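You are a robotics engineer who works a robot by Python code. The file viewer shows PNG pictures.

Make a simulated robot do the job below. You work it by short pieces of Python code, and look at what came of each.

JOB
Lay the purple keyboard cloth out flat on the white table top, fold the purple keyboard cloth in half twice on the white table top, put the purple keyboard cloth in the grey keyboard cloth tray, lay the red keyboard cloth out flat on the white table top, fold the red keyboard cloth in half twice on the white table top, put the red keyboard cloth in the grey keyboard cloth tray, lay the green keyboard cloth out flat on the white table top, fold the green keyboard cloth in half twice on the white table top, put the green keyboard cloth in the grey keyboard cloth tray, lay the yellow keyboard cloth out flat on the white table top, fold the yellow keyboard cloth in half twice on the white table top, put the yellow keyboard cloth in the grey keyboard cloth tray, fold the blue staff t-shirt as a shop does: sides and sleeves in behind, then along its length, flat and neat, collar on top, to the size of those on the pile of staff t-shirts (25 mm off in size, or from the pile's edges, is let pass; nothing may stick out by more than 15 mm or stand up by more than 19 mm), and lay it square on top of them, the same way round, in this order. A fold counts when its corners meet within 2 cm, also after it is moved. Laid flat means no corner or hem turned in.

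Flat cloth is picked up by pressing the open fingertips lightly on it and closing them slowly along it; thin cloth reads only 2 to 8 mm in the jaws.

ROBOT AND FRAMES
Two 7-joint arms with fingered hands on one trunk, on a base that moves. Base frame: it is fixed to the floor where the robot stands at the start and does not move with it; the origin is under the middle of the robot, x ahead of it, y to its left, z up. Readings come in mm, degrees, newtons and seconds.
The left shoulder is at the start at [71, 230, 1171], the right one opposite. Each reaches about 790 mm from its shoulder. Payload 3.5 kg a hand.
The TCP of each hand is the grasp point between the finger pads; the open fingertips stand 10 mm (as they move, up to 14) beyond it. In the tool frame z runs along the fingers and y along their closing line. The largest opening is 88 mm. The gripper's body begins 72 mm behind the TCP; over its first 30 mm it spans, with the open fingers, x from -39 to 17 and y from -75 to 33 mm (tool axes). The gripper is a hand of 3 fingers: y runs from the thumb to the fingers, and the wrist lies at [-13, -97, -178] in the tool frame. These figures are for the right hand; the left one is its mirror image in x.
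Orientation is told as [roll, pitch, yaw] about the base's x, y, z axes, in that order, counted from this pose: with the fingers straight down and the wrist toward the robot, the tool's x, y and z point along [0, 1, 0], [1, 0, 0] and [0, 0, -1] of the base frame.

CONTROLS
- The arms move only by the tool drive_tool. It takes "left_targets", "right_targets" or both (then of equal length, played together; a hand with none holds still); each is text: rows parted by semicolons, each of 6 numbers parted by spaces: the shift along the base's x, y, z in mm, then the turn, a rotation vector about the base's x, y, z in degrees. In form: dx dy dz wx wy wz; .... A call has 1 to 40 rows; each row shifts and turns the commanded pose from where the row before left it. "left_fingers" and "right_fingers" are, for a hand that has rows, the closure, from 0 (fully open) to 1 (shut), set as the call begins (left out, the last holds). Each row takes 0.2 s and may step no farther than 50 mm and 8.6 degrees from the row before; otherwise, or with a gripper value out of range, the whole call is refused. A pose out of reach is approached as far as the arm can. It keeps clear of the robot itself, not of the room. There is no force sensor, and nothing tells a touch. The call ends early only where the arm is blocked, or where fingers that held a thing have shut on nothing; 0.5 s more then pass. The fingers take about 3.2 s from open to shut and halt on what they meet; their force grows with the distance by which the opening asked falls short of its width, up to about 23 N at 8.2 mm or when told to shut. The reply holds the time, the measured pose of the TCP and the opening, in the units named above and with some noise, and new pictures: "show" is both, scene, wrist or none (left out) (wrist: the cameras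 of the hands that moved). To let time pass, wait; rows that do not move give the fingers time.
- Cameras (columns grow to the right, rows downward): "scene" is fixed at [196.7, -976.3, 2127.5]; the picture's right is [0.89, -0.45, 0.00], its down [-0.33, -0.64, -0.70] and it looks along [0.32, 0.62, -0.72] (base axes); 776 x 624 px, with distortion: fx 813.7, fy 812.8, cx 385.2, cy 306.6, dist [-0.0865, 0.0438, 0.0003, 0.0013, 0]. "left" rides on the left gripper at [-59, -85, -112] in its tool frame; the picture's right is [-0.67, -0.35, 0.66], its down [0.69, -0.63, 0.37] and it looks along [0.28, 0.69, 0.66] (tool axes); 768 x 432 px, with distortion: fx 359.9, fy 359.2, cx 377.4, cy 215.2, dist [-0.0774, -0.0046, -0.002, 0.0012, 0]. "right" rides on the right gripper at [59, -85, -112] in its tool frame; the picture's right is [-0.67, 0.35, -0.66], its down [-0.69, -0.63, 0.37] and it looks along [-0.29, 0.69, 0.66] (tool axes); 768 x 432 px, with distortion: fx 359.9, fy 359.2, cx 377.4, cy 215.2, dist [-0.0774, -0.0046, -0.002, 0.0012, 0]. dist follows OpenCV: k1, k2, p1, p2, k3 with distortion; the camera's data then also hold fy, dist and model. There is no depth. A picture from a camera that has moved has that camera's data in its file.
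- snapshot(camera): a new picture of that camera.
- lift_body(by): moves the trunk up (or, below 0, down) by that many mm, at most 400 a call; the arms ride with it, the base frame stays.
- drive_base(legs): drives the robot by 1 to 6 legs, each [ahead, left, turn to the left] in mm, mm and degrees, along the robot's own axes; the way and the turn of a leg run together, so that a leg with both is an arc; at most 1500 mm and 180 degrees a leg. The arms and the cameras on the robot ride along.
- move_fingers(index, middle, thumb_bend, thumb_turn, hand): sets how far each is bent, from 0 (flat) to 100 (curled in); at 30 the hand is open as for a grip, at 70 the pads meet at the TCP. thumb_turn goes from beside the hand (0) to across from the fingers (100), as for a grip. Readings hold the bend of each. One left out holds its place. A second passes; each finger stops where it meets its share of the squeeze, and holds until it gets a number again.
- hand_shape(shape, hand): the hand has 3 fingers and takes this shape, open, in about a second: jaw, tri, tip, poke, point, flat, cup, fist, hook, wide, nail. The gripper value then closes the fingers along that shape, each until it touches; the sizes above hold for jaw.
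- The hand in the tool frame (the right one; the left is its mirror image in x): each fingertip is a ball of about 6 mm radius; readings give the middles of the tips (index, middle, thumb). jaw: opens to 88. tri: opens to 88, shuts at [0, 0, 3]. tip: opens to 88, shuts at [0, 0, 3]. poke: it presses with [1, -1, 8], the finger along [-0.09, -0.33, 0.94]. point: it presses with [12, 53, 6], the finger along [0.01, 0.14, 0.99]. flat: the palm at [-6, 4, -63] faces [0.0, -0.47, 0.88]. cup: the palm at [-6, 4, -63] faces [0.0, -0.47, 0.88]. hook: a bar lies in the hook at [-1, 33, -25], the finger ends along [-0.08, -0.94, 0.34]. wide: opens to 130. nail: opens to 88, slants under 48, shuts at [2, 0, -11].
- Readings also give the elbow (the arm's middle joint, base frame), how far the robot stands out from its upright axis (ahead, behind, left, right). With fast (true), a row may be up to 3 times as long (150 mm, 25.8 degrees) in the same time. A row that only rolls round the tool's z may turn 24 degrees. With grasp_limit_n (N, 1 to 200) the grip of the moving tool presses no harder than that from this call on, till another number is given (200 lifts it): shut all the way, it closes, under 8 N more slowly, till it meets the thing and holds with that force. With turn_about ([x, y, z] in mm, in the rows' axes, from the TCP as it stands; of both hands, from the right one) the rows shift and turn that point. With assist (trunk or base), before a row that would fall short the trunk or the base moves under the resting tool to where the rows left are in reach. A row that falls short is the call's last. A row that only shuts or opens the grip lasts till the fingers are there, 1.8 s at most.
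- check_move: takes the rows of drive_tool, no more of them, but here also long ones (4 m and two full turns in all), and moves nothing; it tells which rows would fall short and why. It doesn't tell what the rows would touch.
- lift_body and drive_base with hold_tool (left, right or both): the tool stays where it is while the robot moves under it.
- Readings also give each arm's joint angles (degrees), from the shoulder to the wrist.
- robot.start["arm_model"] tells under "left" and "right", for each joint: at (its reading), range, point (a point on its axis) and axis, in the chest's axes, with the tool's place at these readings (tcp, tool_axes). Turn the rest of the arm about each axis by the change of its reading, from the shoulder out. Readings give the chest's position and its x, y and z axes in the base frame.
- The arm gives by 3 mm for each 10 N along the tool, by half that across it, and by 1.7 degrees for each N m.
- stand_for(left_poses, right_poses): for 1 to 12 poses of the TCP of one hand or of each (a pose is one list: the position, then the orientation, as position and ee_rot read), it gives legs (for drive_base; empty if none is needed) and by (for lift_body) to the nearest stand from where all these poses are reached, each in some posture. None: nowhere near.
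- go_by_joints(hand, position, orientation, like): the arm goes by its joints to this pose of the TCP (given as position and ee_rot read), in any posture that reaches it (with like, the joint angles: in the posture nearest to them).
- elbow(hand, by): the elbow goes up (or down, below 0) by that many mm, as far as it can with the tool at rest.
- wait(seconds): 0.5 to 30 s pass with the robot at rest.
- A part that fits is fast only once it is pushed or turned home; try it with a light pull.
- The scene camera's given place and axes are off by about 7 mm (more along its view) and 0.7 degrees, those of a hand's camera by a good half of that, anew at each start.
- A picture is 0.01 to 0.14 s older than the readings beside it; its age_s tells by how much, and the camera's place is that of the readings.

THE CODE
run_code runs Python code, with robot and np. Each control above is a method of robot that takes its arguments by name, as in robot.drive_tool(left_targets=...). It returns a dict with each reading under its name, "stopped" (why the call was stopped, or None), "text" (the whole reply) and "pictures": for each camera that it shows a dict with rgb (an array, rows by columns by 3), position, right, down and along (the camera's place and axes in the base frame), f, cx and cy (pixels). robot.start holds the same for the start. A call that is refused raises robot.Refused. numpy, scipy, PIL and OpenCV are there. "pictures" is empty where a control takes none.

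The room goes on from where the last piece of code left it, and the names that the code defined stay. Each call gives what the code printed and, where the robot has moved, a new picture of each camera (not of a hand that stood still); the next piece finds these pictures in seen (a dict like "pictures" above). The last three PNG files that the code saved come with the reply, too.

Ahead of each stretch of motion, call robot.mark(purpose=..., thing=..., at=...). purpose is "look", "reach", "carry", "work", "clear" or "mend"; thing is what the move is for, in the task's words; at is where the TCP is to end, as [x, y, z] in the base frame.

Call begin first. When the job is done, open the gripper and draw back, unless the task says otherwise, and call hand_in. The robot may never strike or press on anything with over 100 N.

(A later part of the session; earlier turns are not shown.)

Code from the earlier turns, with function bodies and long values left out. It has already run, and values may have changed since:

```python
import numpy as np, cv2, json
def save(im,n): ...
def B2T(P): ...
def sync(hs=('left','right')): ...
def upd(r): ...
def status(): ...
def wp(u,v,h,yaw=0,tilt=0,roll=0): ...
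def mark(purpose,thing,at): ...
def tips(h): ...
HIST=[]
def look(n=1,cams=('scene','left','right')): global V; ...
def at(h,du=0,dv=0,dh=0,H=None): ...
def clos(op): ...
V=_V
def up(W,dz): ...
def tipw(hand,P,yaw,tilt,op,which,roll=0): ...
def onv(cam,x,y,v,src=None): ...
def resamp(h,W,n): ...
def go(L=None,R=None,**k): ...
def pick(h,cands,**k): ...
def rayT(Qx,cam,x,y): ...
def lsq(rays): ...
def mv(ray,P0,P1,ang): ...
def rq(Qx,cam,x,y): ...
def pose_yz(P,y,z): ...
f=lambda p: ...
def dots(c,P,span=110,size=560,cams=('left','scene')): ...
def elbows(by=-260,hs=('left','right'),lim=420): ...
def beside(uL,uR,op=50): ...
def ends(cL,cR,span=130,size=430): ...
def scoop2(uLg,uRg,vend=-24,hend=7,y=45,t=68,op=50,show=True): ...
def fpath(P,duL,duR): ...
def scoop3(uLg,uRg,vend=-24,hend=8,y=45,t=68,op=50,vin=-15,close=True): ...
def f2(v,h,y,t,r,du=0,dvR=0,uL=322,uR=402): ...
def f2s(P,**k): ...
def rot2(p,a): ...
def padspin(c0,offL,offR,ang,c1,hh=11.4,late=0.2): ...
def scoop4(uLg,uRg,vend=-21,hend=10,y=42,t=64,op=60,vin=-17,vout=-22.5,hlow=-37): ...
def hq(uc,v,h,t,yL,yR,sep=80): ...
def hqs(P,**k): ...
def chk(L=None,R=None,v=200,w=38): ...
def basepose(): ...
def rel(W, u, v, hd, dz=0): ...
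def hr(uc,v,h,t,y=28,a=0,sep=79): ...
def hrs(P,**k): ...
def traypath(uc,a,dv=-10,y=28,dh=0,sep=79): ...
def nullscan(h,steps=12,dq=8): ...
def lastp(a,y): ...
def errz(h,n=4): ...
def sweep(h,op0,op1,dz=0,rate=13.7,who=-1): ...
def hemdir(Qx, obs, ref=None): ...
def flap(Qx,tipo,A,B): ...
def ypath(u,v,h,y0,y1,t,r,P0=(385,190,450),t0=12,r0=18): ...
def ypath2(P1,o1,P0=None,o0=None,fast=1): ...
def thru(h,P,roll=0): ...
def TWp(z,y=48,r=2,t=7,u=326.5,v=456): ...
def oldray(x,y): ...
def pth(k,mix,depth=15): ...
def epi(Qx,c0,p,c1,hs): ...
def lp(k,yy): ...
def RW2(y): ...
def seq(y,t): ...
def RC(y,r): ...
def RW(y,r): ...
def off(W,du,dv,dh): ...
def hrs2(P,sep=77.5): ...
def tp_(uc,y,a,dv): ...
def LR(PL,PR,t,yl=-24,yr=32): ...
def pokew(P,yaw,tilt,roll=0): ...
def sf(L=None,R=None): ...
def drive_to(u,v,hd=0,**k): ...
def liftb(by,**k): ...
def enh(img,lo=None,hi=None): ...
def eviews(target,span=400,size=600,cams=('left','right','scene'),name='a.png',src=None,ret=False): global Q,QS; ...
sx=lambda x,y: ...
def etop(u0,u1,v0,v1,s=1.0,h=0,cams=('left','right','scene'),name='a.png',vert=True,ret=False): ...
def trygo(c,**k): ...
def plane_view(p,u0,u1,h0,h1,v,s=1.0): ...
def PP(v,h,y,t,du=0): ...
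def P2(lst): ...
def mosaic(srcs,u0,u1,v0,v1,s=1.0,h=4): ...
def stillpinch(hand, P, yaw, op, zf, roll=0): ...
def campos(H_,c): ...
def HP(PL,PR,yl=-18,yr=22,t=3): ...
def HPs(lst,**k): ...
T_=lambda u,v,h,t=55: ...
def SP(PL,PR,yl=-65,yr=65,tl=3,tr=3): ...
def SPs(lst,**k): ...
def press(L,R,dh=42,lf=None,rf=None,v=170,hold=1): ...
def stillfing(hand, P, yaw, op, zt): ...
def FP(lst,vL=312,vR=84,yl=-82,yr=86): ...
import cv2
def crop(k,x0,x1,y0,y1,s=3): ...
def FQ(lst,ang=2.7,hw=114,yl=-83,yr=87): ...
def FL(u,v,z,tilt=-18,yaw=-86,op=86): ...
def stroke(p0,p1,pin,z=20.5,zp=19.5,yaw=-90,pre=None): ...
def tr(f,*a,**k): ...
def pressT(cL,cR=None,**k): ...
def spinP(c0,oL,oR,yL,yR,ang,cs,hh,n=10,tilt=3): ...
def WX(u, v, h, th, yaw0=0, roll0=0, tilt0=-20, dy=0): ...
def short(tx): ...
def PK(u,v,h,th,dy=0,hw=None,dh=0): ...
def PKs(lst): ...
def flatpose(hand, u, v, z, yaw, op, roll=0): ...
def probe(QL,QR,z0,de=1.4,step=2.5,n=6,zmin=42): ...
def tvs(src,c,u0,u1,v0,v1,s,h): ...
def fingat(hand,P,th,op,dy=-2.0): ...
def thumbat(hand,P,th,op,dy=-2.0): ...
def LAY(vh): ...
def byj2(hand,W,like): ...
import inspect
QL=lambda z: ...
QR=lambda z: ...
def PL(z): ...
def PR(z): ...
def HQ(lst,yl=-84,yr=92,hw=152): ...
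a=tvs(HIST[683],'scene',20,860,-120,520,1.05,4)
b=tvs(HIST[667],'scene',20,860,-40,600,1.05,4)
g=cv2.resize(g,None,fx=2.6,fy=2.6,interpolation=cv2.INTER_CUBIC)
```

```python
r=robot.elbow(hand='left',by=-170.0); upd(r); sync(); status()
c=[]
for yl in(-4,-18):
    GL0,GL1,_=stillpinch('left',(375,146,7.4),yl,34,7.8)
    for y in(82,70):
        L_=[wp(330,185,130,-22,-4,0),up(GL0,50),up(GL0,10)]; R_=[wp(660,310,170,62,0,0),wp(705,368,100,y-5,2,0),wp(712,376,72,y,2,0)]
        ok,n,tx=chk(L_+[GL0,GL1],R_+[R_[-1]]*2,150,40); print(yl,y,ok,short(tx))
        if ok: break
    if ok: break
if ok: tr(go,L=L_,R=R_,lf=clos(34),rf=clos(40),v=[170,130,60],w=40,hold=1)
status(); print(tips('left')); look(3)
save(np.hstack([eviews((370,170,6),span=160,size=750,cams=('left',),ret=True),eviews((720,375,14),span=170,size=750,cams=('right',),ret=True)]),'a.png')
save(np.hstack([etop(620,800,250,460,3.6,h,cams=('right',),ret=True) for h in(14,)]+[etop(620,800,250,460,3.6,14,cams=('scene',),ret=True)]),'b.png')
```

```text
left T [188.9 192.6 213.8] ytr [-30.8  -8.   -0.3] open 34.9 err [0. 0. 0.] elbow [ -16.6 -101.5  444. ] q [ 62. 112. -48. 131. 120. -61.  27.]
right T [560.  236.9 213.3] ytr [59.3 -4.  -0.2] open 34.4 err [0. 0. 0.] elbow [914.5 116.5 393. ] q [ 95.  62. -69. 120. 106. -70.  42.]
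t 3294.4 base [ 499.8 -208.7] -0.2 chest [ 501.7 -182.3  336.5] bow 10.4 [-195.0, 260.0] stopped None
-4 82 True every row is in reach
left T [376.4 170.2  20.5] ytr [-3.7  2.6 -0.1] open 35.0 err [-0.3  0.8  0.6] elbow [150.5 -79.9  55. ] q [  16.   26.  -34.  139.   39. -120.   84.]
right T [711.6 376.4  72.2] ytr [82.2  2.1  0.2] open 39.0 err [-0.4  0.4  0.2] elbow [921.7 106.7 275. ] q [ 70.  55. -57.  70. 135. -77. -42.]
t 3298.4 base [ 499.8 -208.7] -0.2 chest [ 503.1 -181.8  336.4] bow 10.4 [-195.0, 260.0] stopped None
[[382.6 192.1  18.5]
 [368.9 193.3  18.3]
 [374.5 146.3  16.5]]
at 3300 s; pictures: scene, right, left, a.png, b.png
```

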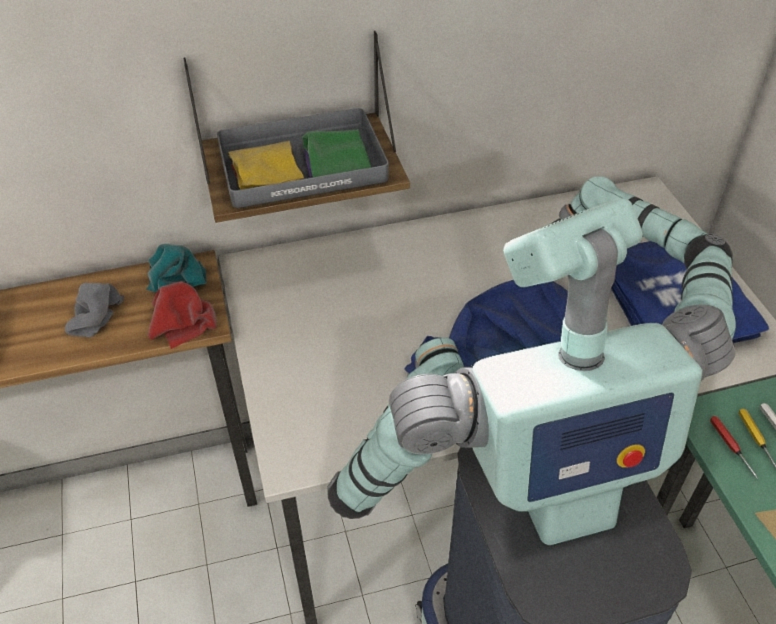

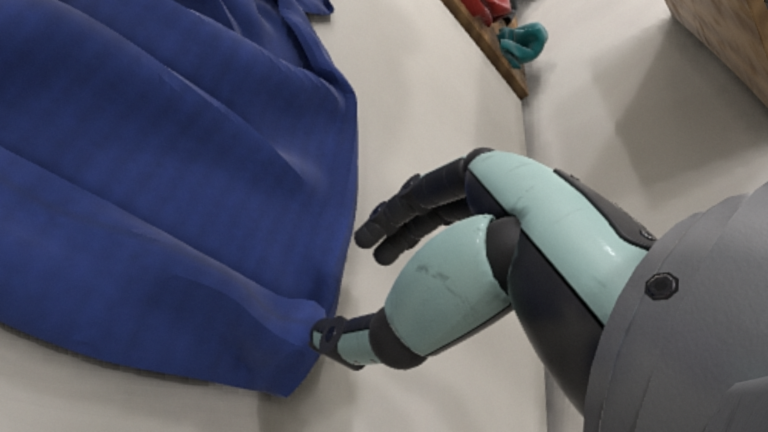

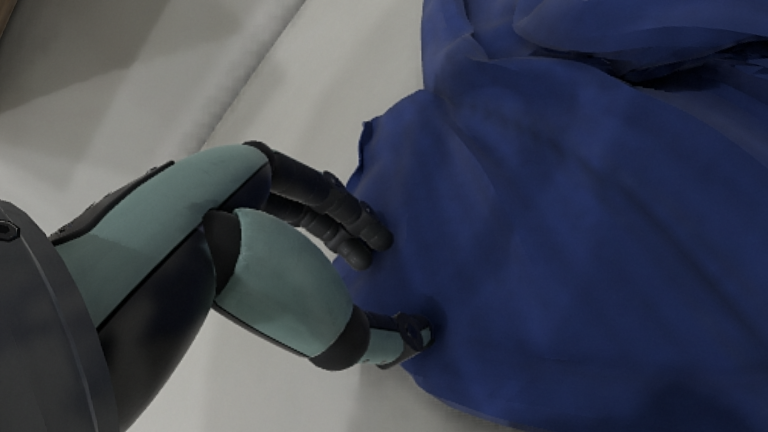

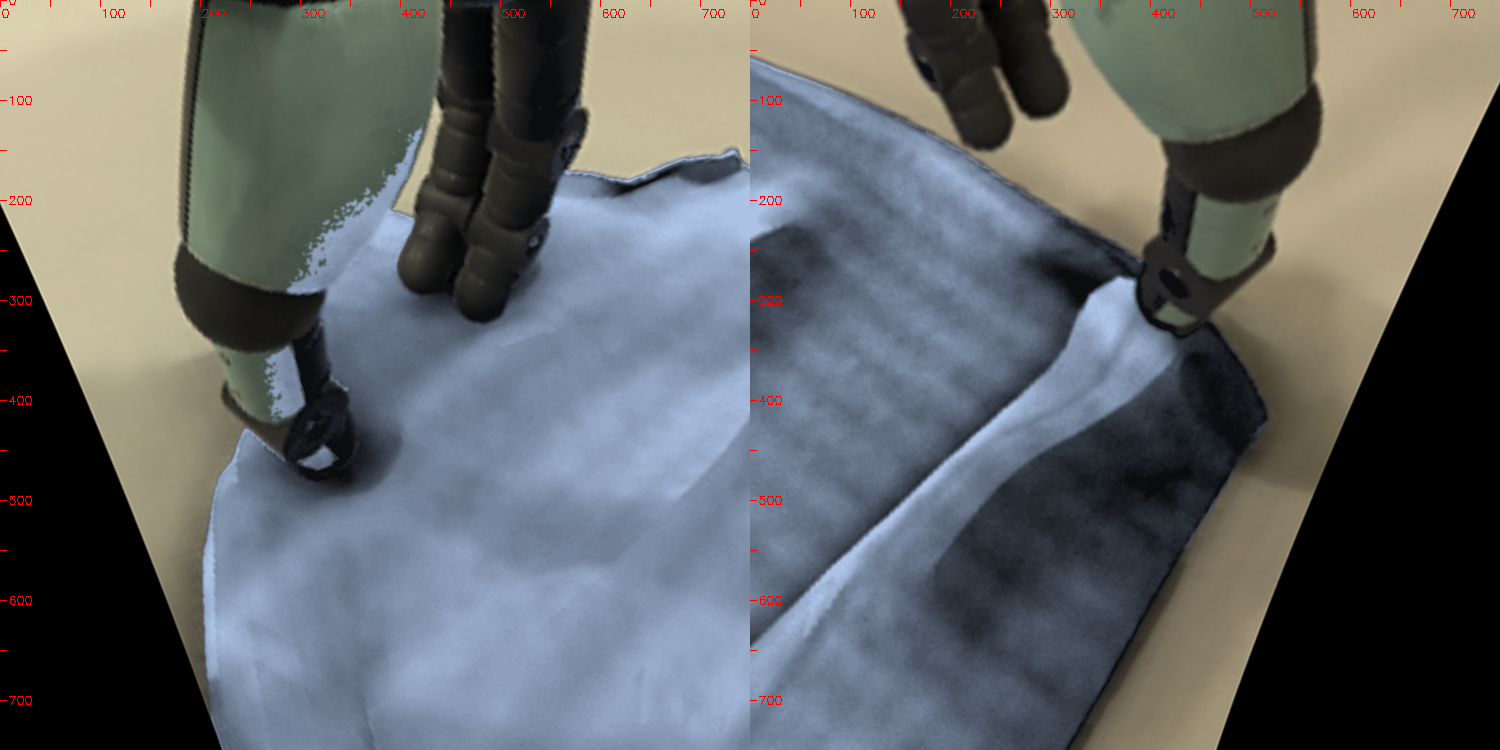

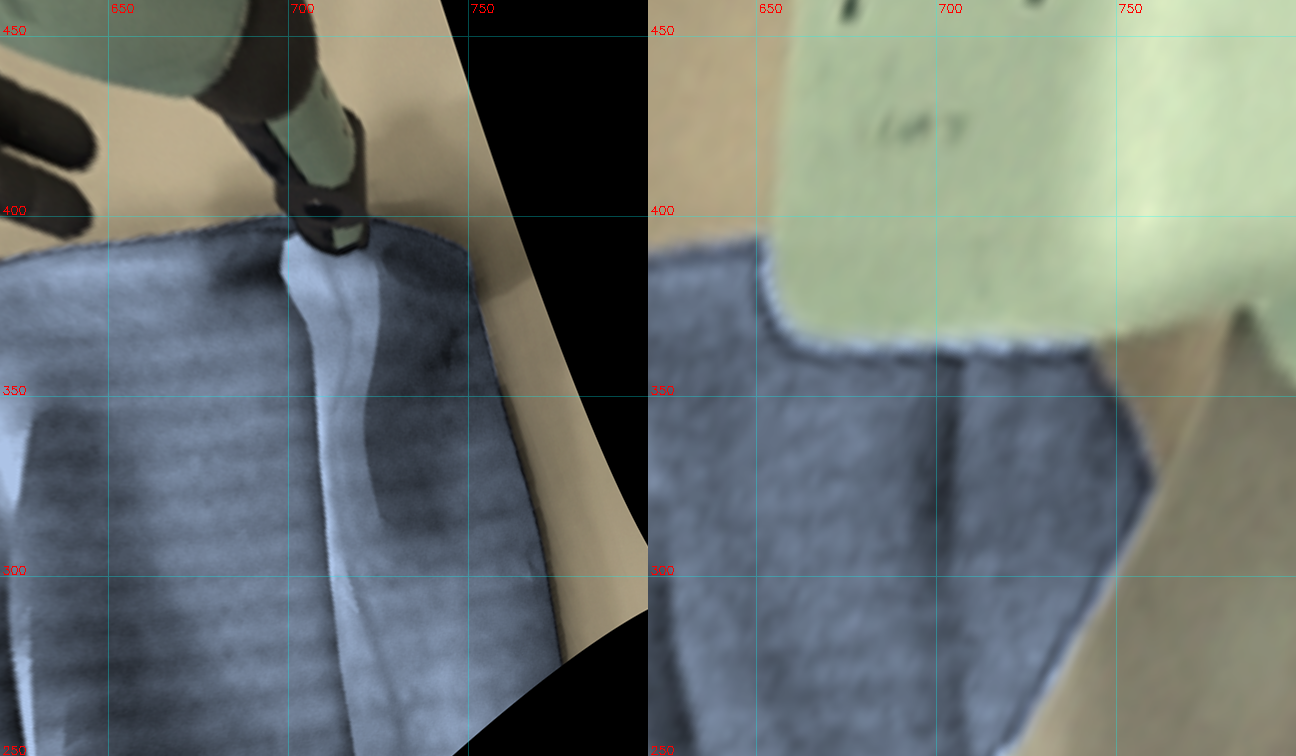

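```python
GR0,_,t=stillpinch('right',(734,371,18.0),82,40,12.5); GR1=tipw('right',(734,371,18.5),82,t-6,3,'thumb')
trygo([([up(GL0,8),GL0],[up(GR0,22),GR0])],v=[70,30],hold=1)
print(tips('left'),tips('right'),errz('left'),errz('right'))
look(1); A=np.hstack([eviews((370,170,6),span=160,size=600,cams=('left',),ret=True),eviews((715,375,14),span=150,size=600,cams=('right',),ret=True)])
tr(go,L=GL1,R=GR1,lf=1.0,rf=1.0,v=13,w=8,ease=False,hold=4)
print(tips('left'),tips('right'))
mark('mend','blue staff t-shirt',(205,-60,520))
tr(trygo,[([wp(368,165,50,-6,6,0),wp(335,185,130,-12,12,0)],[at('right',6,0,35),wp(745,360,130,y,8,0)]) for y in(62,75)],v=[55,90],hold=1)
status(); print(tips('left'),tips('right')); look(2)
B=np.hstack([eviews((345,185,90),span=260,size=600,cams=('left',),ret=True),eviews((735,355,95),span=260,size=600,cams=('right',),ret=True)])
save(np.vstack([A,B]),'a.png')
```

```text
[[382.5 192.   10.7]
 [368.9 193.2  10.5]
 [374.8 146.2  10.2]] [[682.3 372.2  13.2]
 [682.8 387.   13.7]
 [734.2 370.7  18.4]] [-0.4  0.7  2.8] [-0.5 -0.6  0.6]
[[379.4 156.6  10. ]
 [369.5 158.2   9. ]
 [374.1 144.7  10. ]] [[723.9 365.4  17.9]
 [723.6 382.7  15.6]
 [736.  372.2  19.3]]
0 left hand would fall short: row 5, 6, 7, 8, 9, 10 (row 5: joint 4 at its end (1 is at the shoulder); short by 3.0 mm and 0.0 degrees; the last pose is in reach with the trunk moved by 50.0 mm; with assist the robot looks for a place from which the rows are in 
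1 left hand would fall short: row 5, 6, 7, 8, 9, 10 (row 5: joint 4 at its end (1 is at the shoulder); short by 3.0 mm and 0.0 degrees; the last pose is in reach with the trunk moved by 50.0 mm; with assist the robot looks for a place from which the rows are in 
EXC none in reach
left T [374.9 153.6  13.2] ytr [-3.7  2.7 -0.1] open 0.0 err [-0.5  1.2  3.3] elbow [141.2 -94.1  57. ] q [  14.   28.  -37.  141.   36. -118.   85.]
right T [725.1 372.1  21.1] ytr [82.2 -9.8 -0. ] open 0.0 err [-0.6 -0.1  1.2] elbow [905.7 114.6 267. ] q [ 70.  52. -63.  68. 124. -77. -38.]
t 3309.0 base [ 499.8 -208.7] -0.2 chest [ 503.2 -182.7  336.4] bow 10.4 [-195.0, 260.0] stopped None
[[379.4 156.6  10. ]
 [369.5 158.2   9. ]
 [374.1 144.7  10. ]] [[723.9 365.4  17.9]
 [723.6 382.7  15.6]
 [736.  372.2  19.3]]
at 3310 s; pictures: scene, right, left, a.png
```

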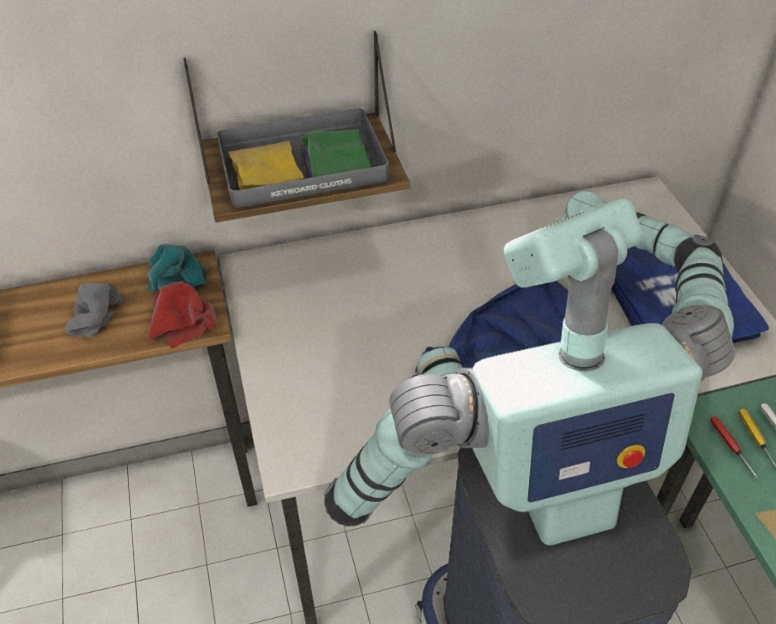

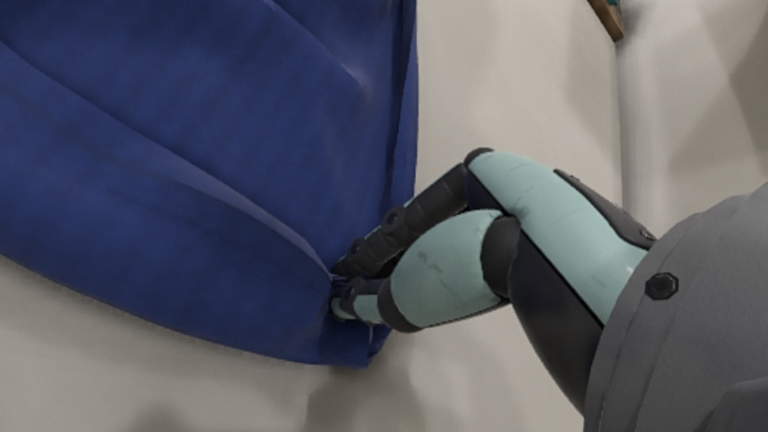

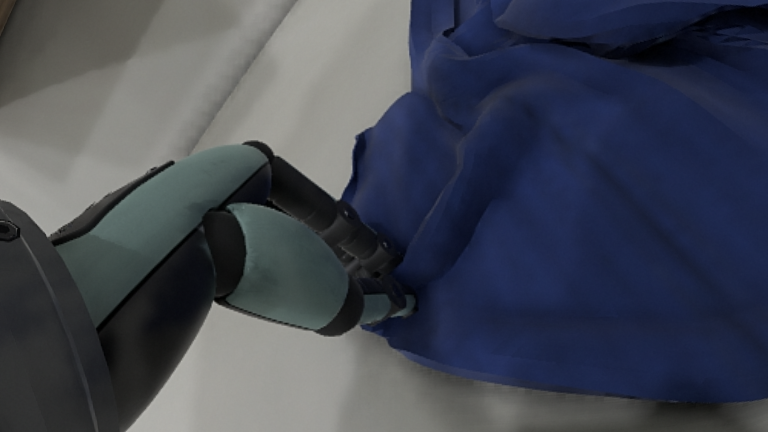

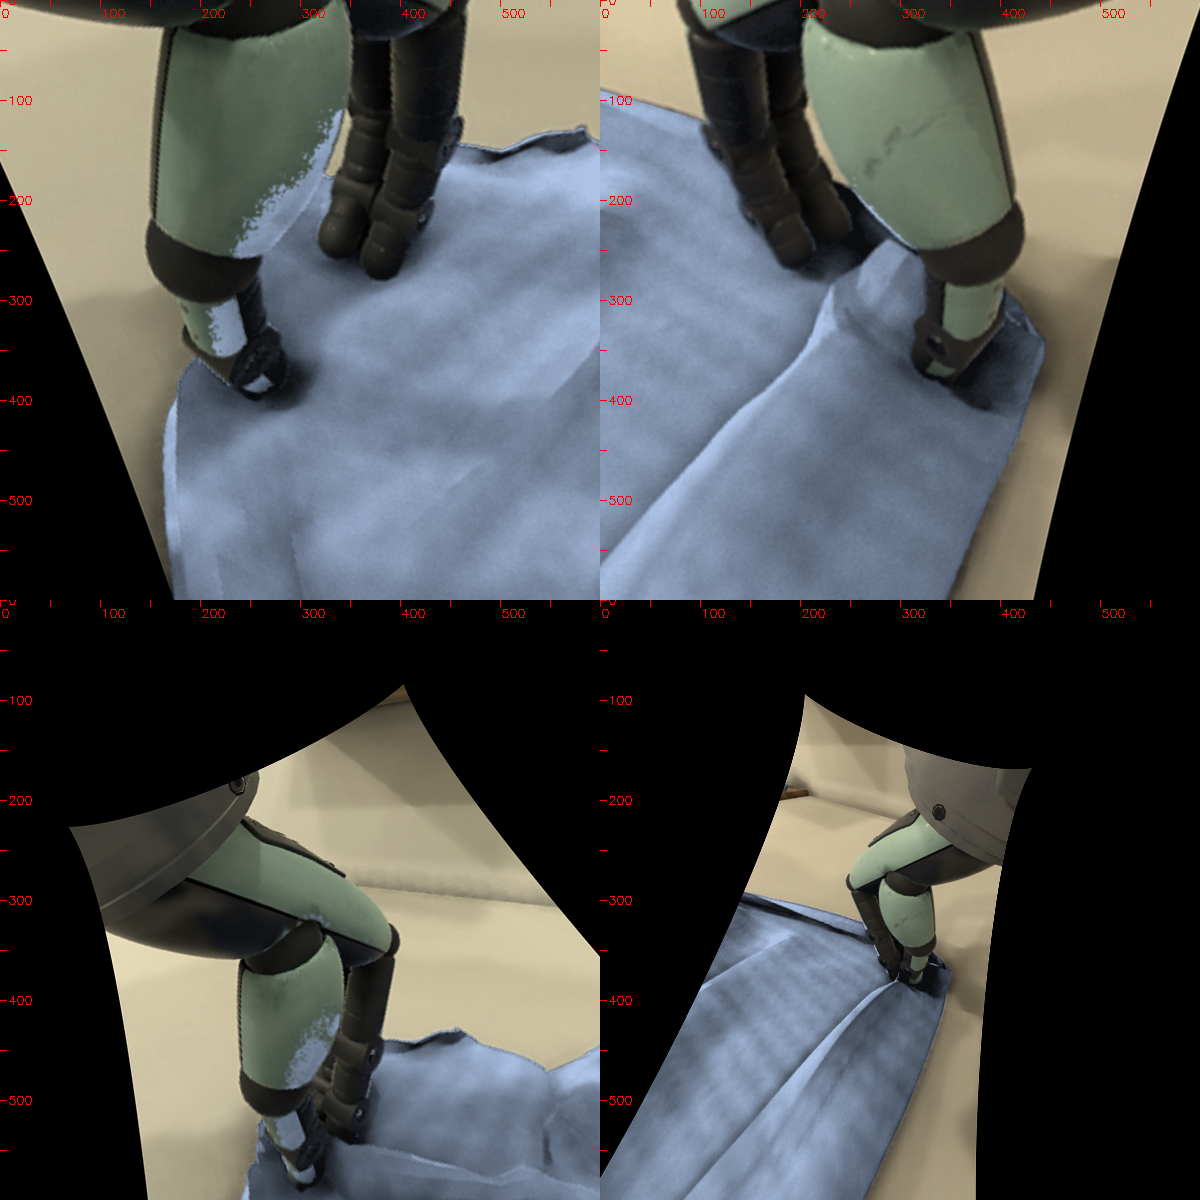

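```python
c=[([wp(366,vv,45,-8,0,0),wp(320,vv+45,140,-12,6,0)],[at('right',6,0,35),wp(745,360,130,62,8,0)]) for vv in(195,215)]
trygo(c,v=[60,100],hold=1); print(tips('left'),tips('right')); look(1)
B=np.hstack([eviews((335,225,95),span=260,size=600,cams=('left',),ret=True),eviews((735,355,95),span=260,size=600,cams=('right',),ret=True)]); save(B,'a.png')
tr(trygo,[([wp(260,280,290,-16,22,0),wp(225,vv,440,-18,t,0)],[wp(760,330,250,35,20,0),wp(765,vv,350,20,t,0)]) for vv,t in((280,33),(300,28))],v=160,w=32)
liftb(170); status()
tr(trygo,[([wp(208,vv,720,-20,t,0)],[wp(757,vv,605,20,t-4,0)]) for vv,t in((260,40),(280,45),(300,45))],v=140,w=30,hold=5)
status(); print(tips('left'),tips('right')); look(2)
save(crop('scene',200,720,0,420,3),'b.png')
```

```text
[[324.6 243.9 137.3]
 [315.  246.9 136.5]
 [319.3 232.1 136.3]] [[741.  355.8 127.3]
 [745.3 371.1 126. ]
 [753.9 357.  125.3]]
left T [225.4 282.7 610.4] ytr [-18.   33.1  -0. ] open 0.0 err [0. 0. 0.] elbow [-11.1 -54.4 549. ] q [ 54.  84. -12. 116.  94. -72.  52.]
right T [762.2 280.6 521.1] ytr [20.1 33.2  0.4] open 0.0 err [0. 0. 0.] elbow [1027.1  -95.   572. ] q [ 54.  94. -34. 125.  74. -45.  59.]
t 3322.9 base [ 499.8 -208.7] -0.2 chest [ 502.4 -229.6  510.5] bow 1.4 [-365.0, 90.0] stopped None
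left T [208.3 258.6 720.5] ytr [-19.9  40.1   0.1] open 0.0 err [ 0.3 -1.4  0.5] elbow [ -5.8 -55.4 586. ] q [ 67.  86. -10. 107. 105. -76.  46.]
right T [755.9 258.9 606.4] ytr [20.2 35.9 -0.5] open 0.0 err [-1.1 -1.1  1.4] elbow [1022.3 -101.1  599. ] q [ 65.  96. -31. 124.  88. -53.  57.]
t 3325.4 base [ 499.8 -208.7] -0.2 chest [ 502.3 -230.1  510.4] bow 1.4 [-365.0, 90.0] stopped None
[[213.9 261.4 719.9]
 [204.7 266.8 720.9]
 [208.3 253.3 713. ]] [[750.  257.  604.1]
 [763.5 268.8 605.1]
 [761.  256.6 599.8]]
at 3326 s; pictures: scene, right, left, a.png, b.png
```

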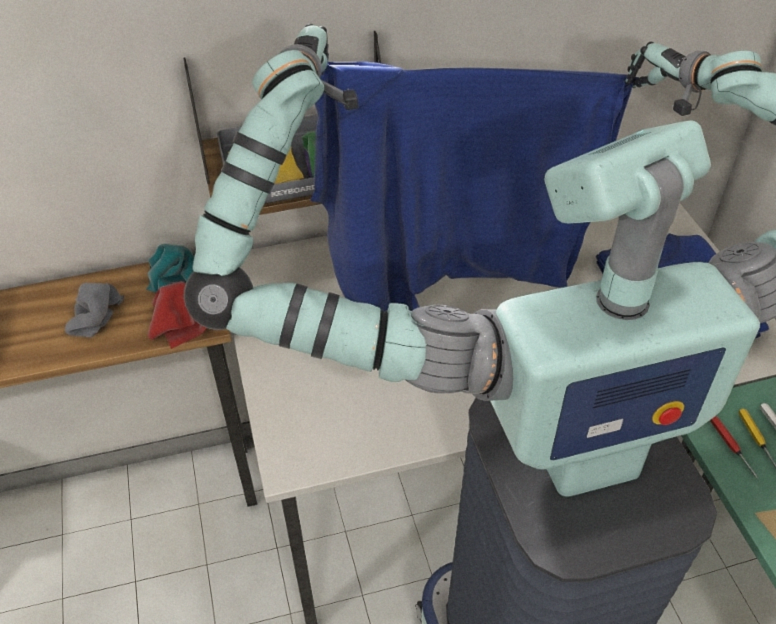

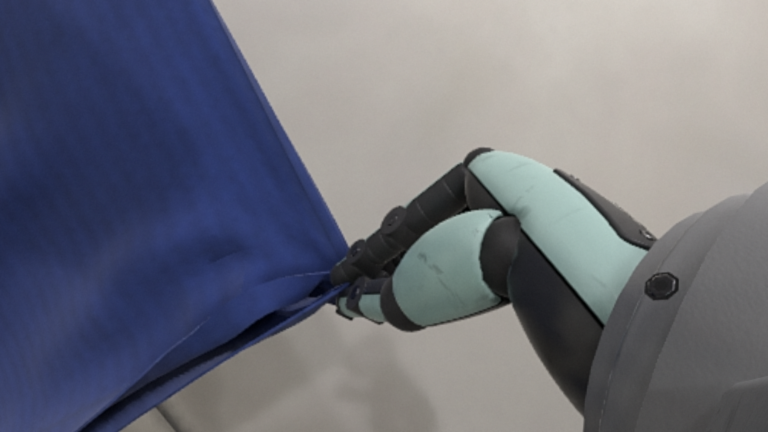

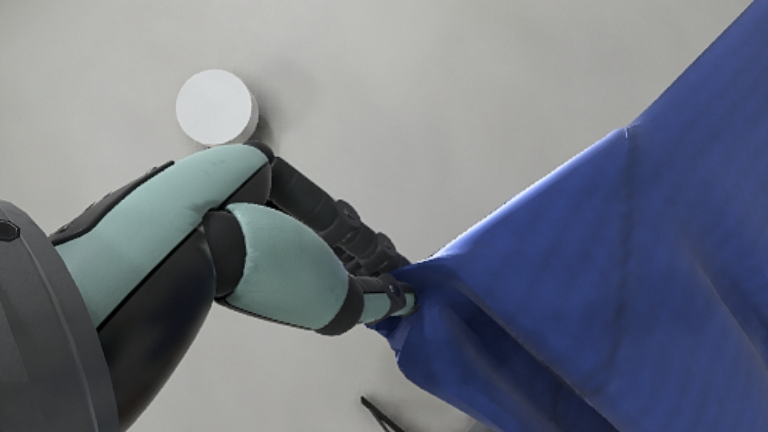

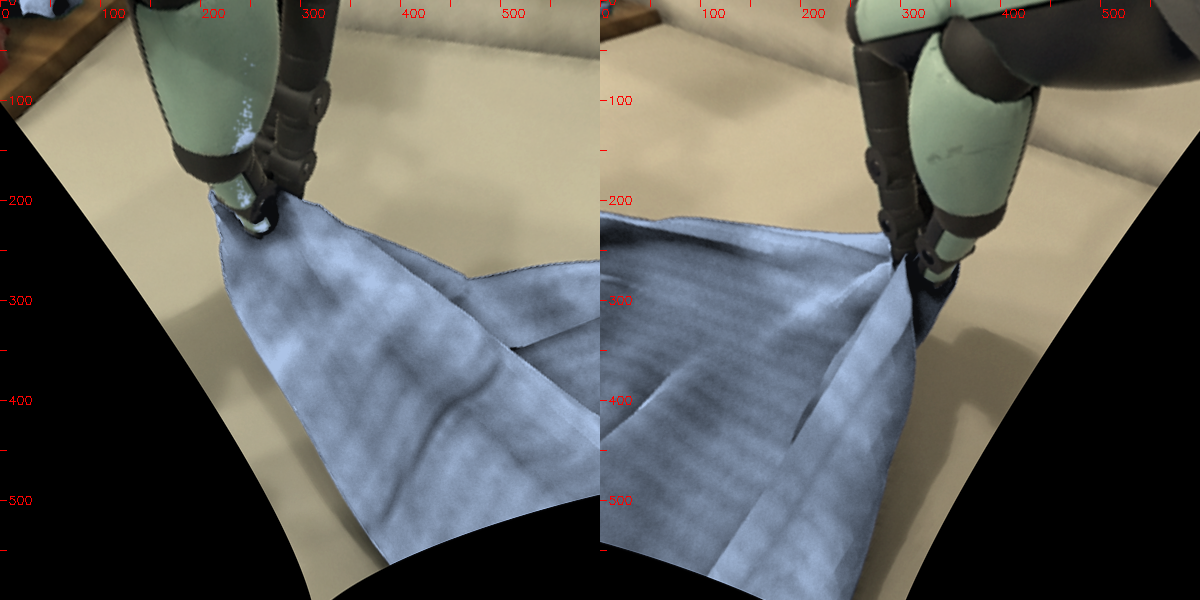

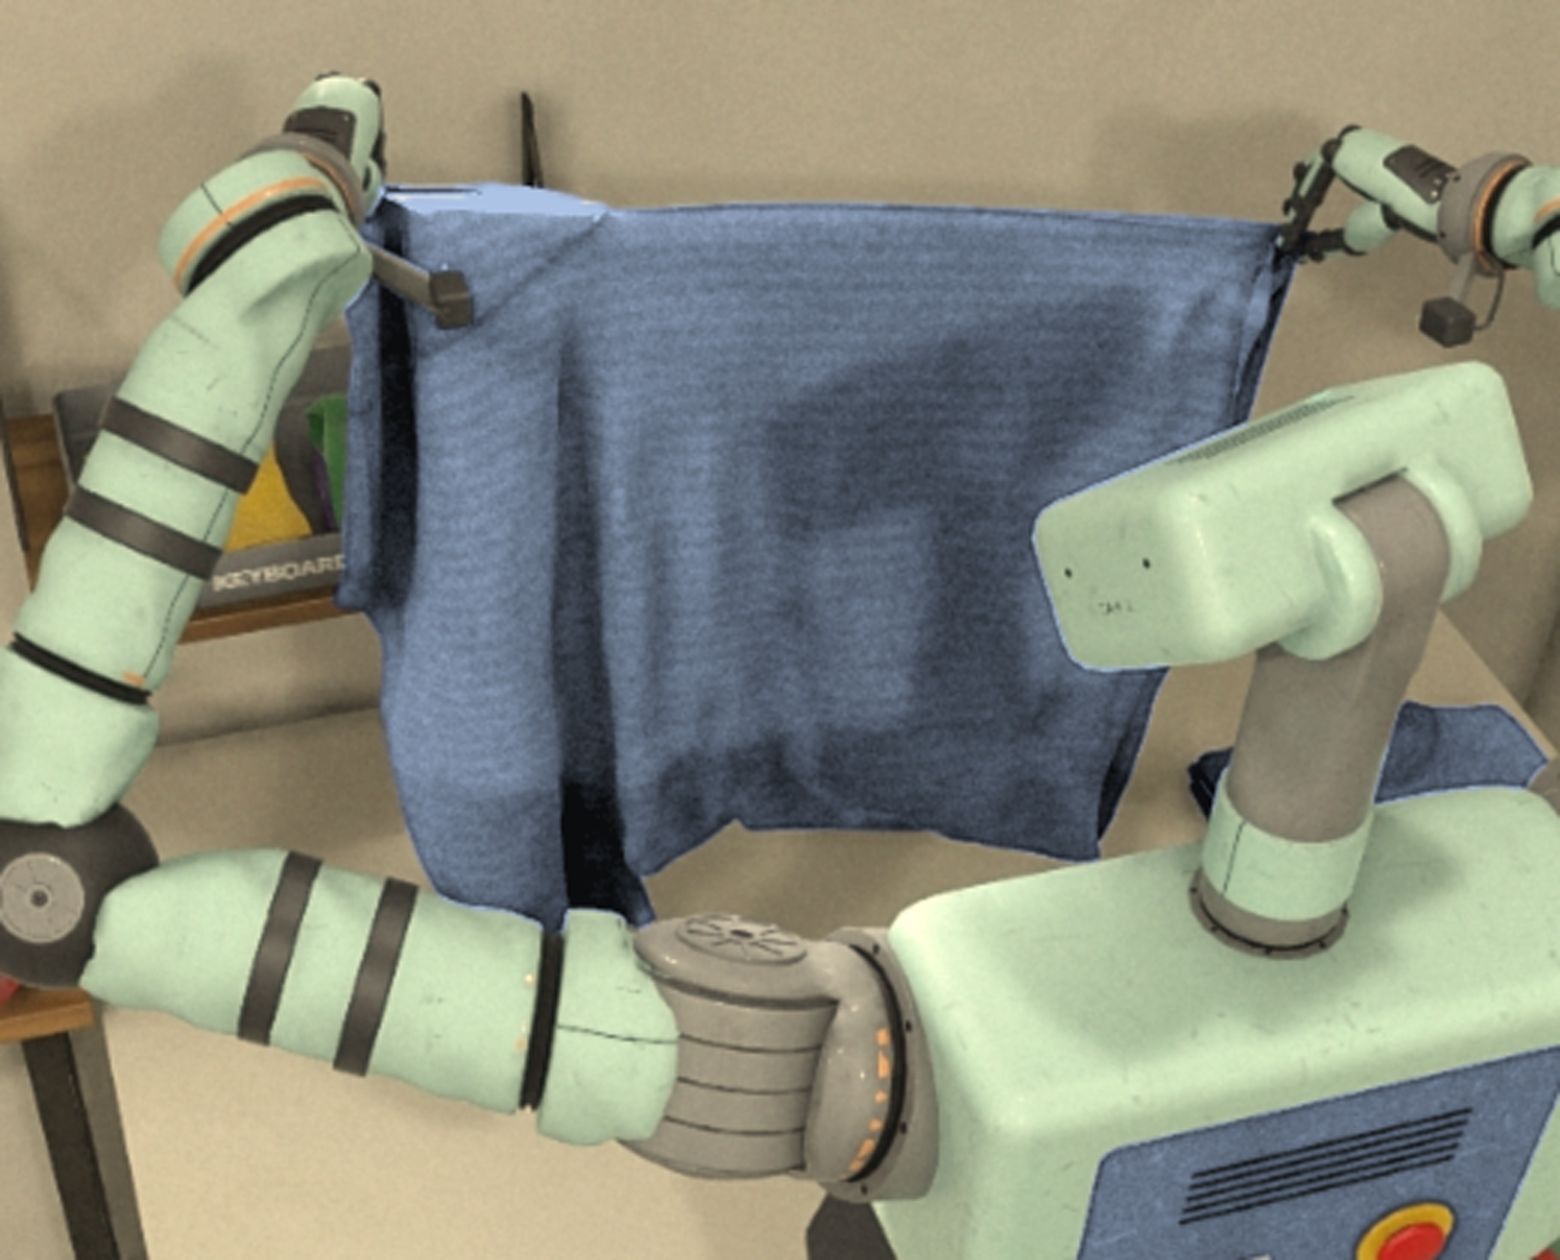

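```python
print(inspect.currentframe().f_code.co_filename, B2T([0,0,0]))
for nm,(x,y) in dict(neck=(340,605),armN=(655,885),side=(740,822),hemN=(1098,858),armF=(605,210)).items(): print(nm,onv('scene',200+x/3,y/3,250))
trygo([([wp(214,258,690,-20,36,0)],[wp(755,258,612,20,34,0)])],v=60)
drive_to(490,-535,0); liftb(-170); status()
uL,uR=205,746
def LP(l,r): return [wp(uL,v,h,-y,t,0) for v,h,y,t in l],[wp(uR,v,h,y,t,0) for v,h,y,t in r]
trygo([LP([(vv,428,20,t)],[(vv,352,20,t)]) for vv,t in((-70,28),(-60,22),(-45,18))],v=100,w=25,hold=2); look(1); A=crop('scene',230,720,200,560,1.8)
b=-535+110; drive_to(490,b,0); status()
trygo([LP([(130,368,20,t),(220,278,20,t+4)],[(110,302,20,t),(180,228,20,t+2)]) for t in(28,22,34)],v=100,w=25,hold=1)
look(1); B=crop('scene',230,720,200,560,1.8); save(np.hstack([A,B]),'a.png'); status()
```

```text
code889 [-381.4   79.7 -780. ]
neck [174.5 250.  464.4]
armN [372.1 250.  179.6]
side [429.8 250.  224.1]
hemN [706.8 250.  117. ]
armF [329.9 250.  695.4]
left T [203.8 -68.6 524.4] ytr [-19.7  36.5   0. ] open 0.0 err [0. 0. 0.] elbow [ -20.  -432.2  461. ] q [ 56. 112.  -2. 114. 118. -58.  43.]
right T [742.4 -66.3 445. ] ytr [20.  34.4 -0.3] open 0.0 err [0. 0. 0.] elbow [1008.2 -429.9  455. ] q [ 67. 112. -21. 129.  99. -50.  58.]
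t 3335.4 base [ 491.8 -531. ] -0.2 chest [ 492.5 -505.8  336.8] bow 10.3 [-195.0, 260.0] stopped None
left T [203.3  43.  426.2] ytr [-19.8  28.1  -0.2] open 0.0 err [0. 0. 0.] elbow [  -9.9 -358.6  485. ] q [ 60. 123. -23. 125. 116. -41.  37.]
right T [743.8  42.4 350.8] ytr [19.9 27.9  0.2] open 0.0 err [0. 0. 0.] elbow [1002.1 -332.1  466. ] q [ 54. 116. -24. 136.  84. -38.  63.]
t 3339.9 base [ 488.2 -417.3] 0.1 chest [ 490.9 -393.5  336.9] bow 10.3 [-196.0, 259.0] stopped None
left T [205.4 219.3 279.4] ytr [-20.2  31.9  -0.1] open 0.0 err [ 0.4 -0.7  1.4] elbow [  -6.1 -186.2  308. ] q [ 55.  75. -28. 102.  75. -46.  36.]
right T [745.3 179.4 229.2] ytr [19.9 30.   0.2] open 0.0 err [-0.7 -0.6  1.2] elbow [ 996.9 -204.5  305. ] q [ 51.  78. -34. 114.  59. -45.  54.]
t 3343.3 base [ 488.2 -417.6] 0.1 chest [ 490.9 -392.6  336.9] bow 10.4 [-196.0, 259.0] stopped None
at 3344 s; pictures: scene, right, left, a.png
```

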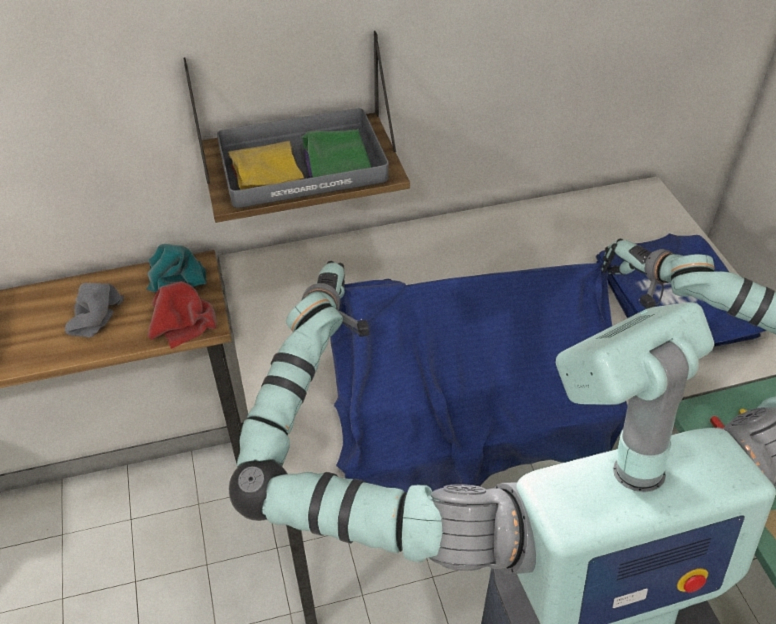

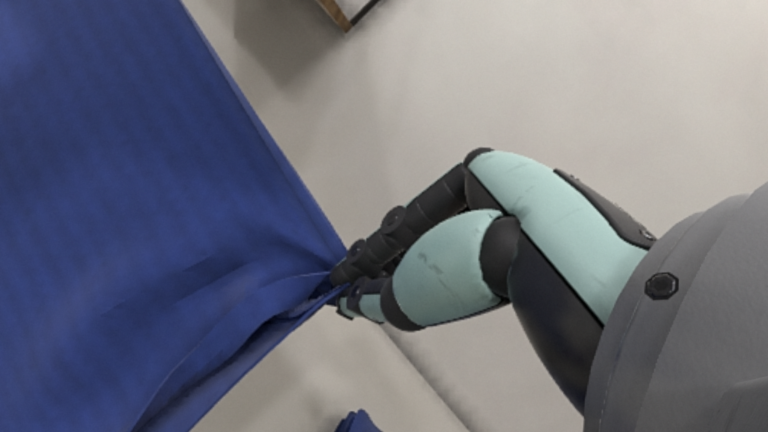

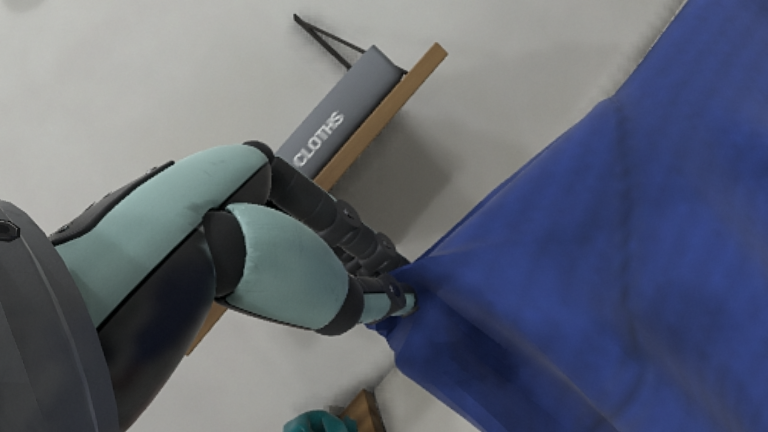

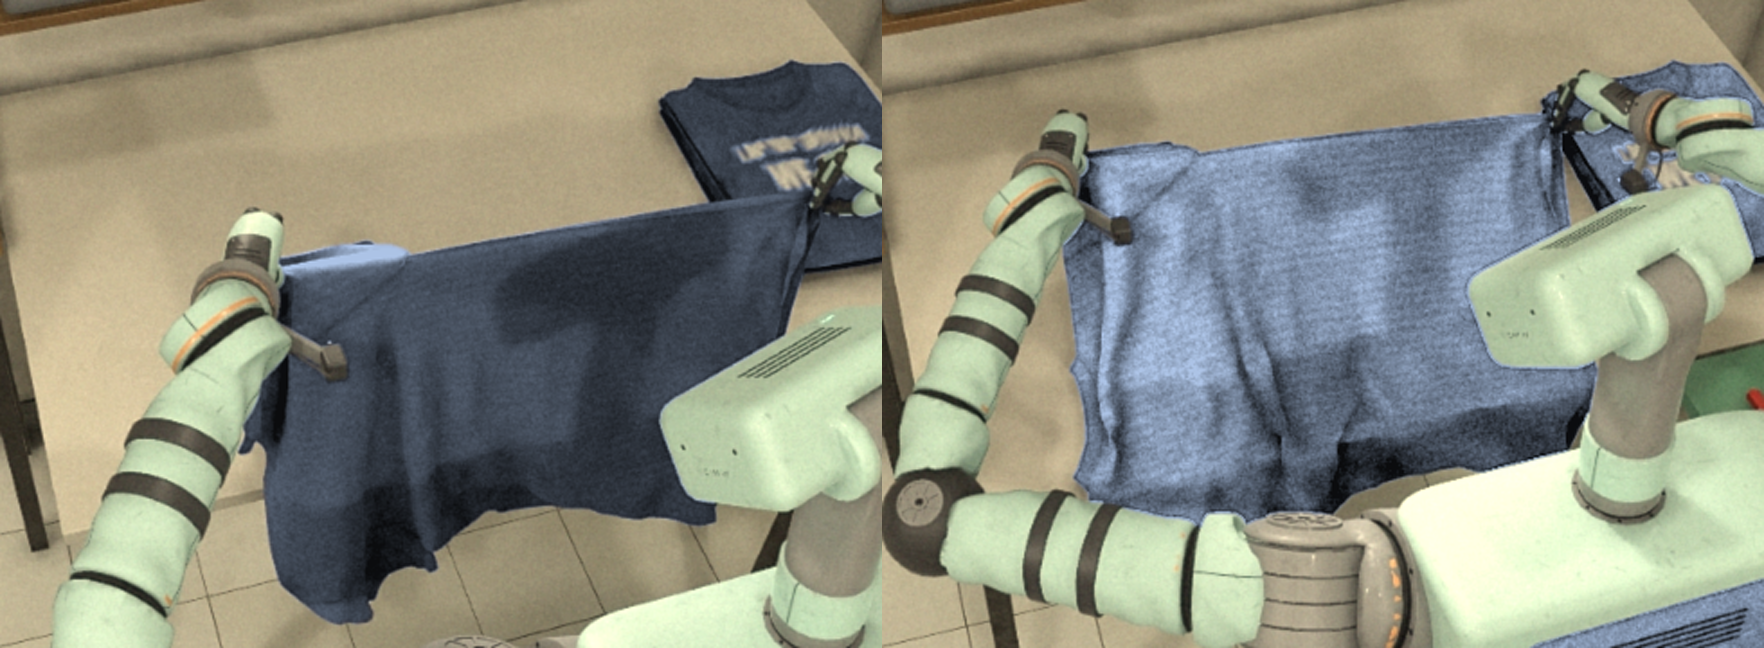

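```python
trygo([LP([(300,182,18,34)],[(245,150,20,32)])],v=90,w=25)
drive_to(488,-300,0,hold_tool='both')
trygo([LP([(365,92,16,t),(412,42,15,t),(425,30,15,t)],[(300,76,20,t-4),(338,38,20,t-6),(350,28,20,t-6)]) for t in(34,38)],v=[90,70,45],w=25)
drive_to(488,-245,0); status(); look(3)
etop(20,860,-80,580,1.9,4,cams=('scene',),name='c.png')
save(np.hstack([enh(V['left']['rgb']),enh(V['right']['rgb'])]),'a.png')
```

```text
left T [205.3 485.2  32.7] ytr [-14.9  34.1  -0.2] open 0.0 err [0. 0. 0.] elbow [ 82.1  37.6 189. ] q [ 51.  46. -41.  63.  46. -11.  22.]
right T [745.5 408.1  30.5] ytr [19.9 28.1  0.2] open 0.0 err [0. 0. 0.] elbow [940.6  -3.7 195. ] q [ 43.  56. -42.  87.  38. -24.  41.]
t 3357.9 base [ 488.3 -246.2] -0.1 chest [ 489.8 -217.4  336.9] bow 10.4 [-196.0, 259.0] stopped None
at 3359 s; pictures: scene, right, left, c.png, a.png
```

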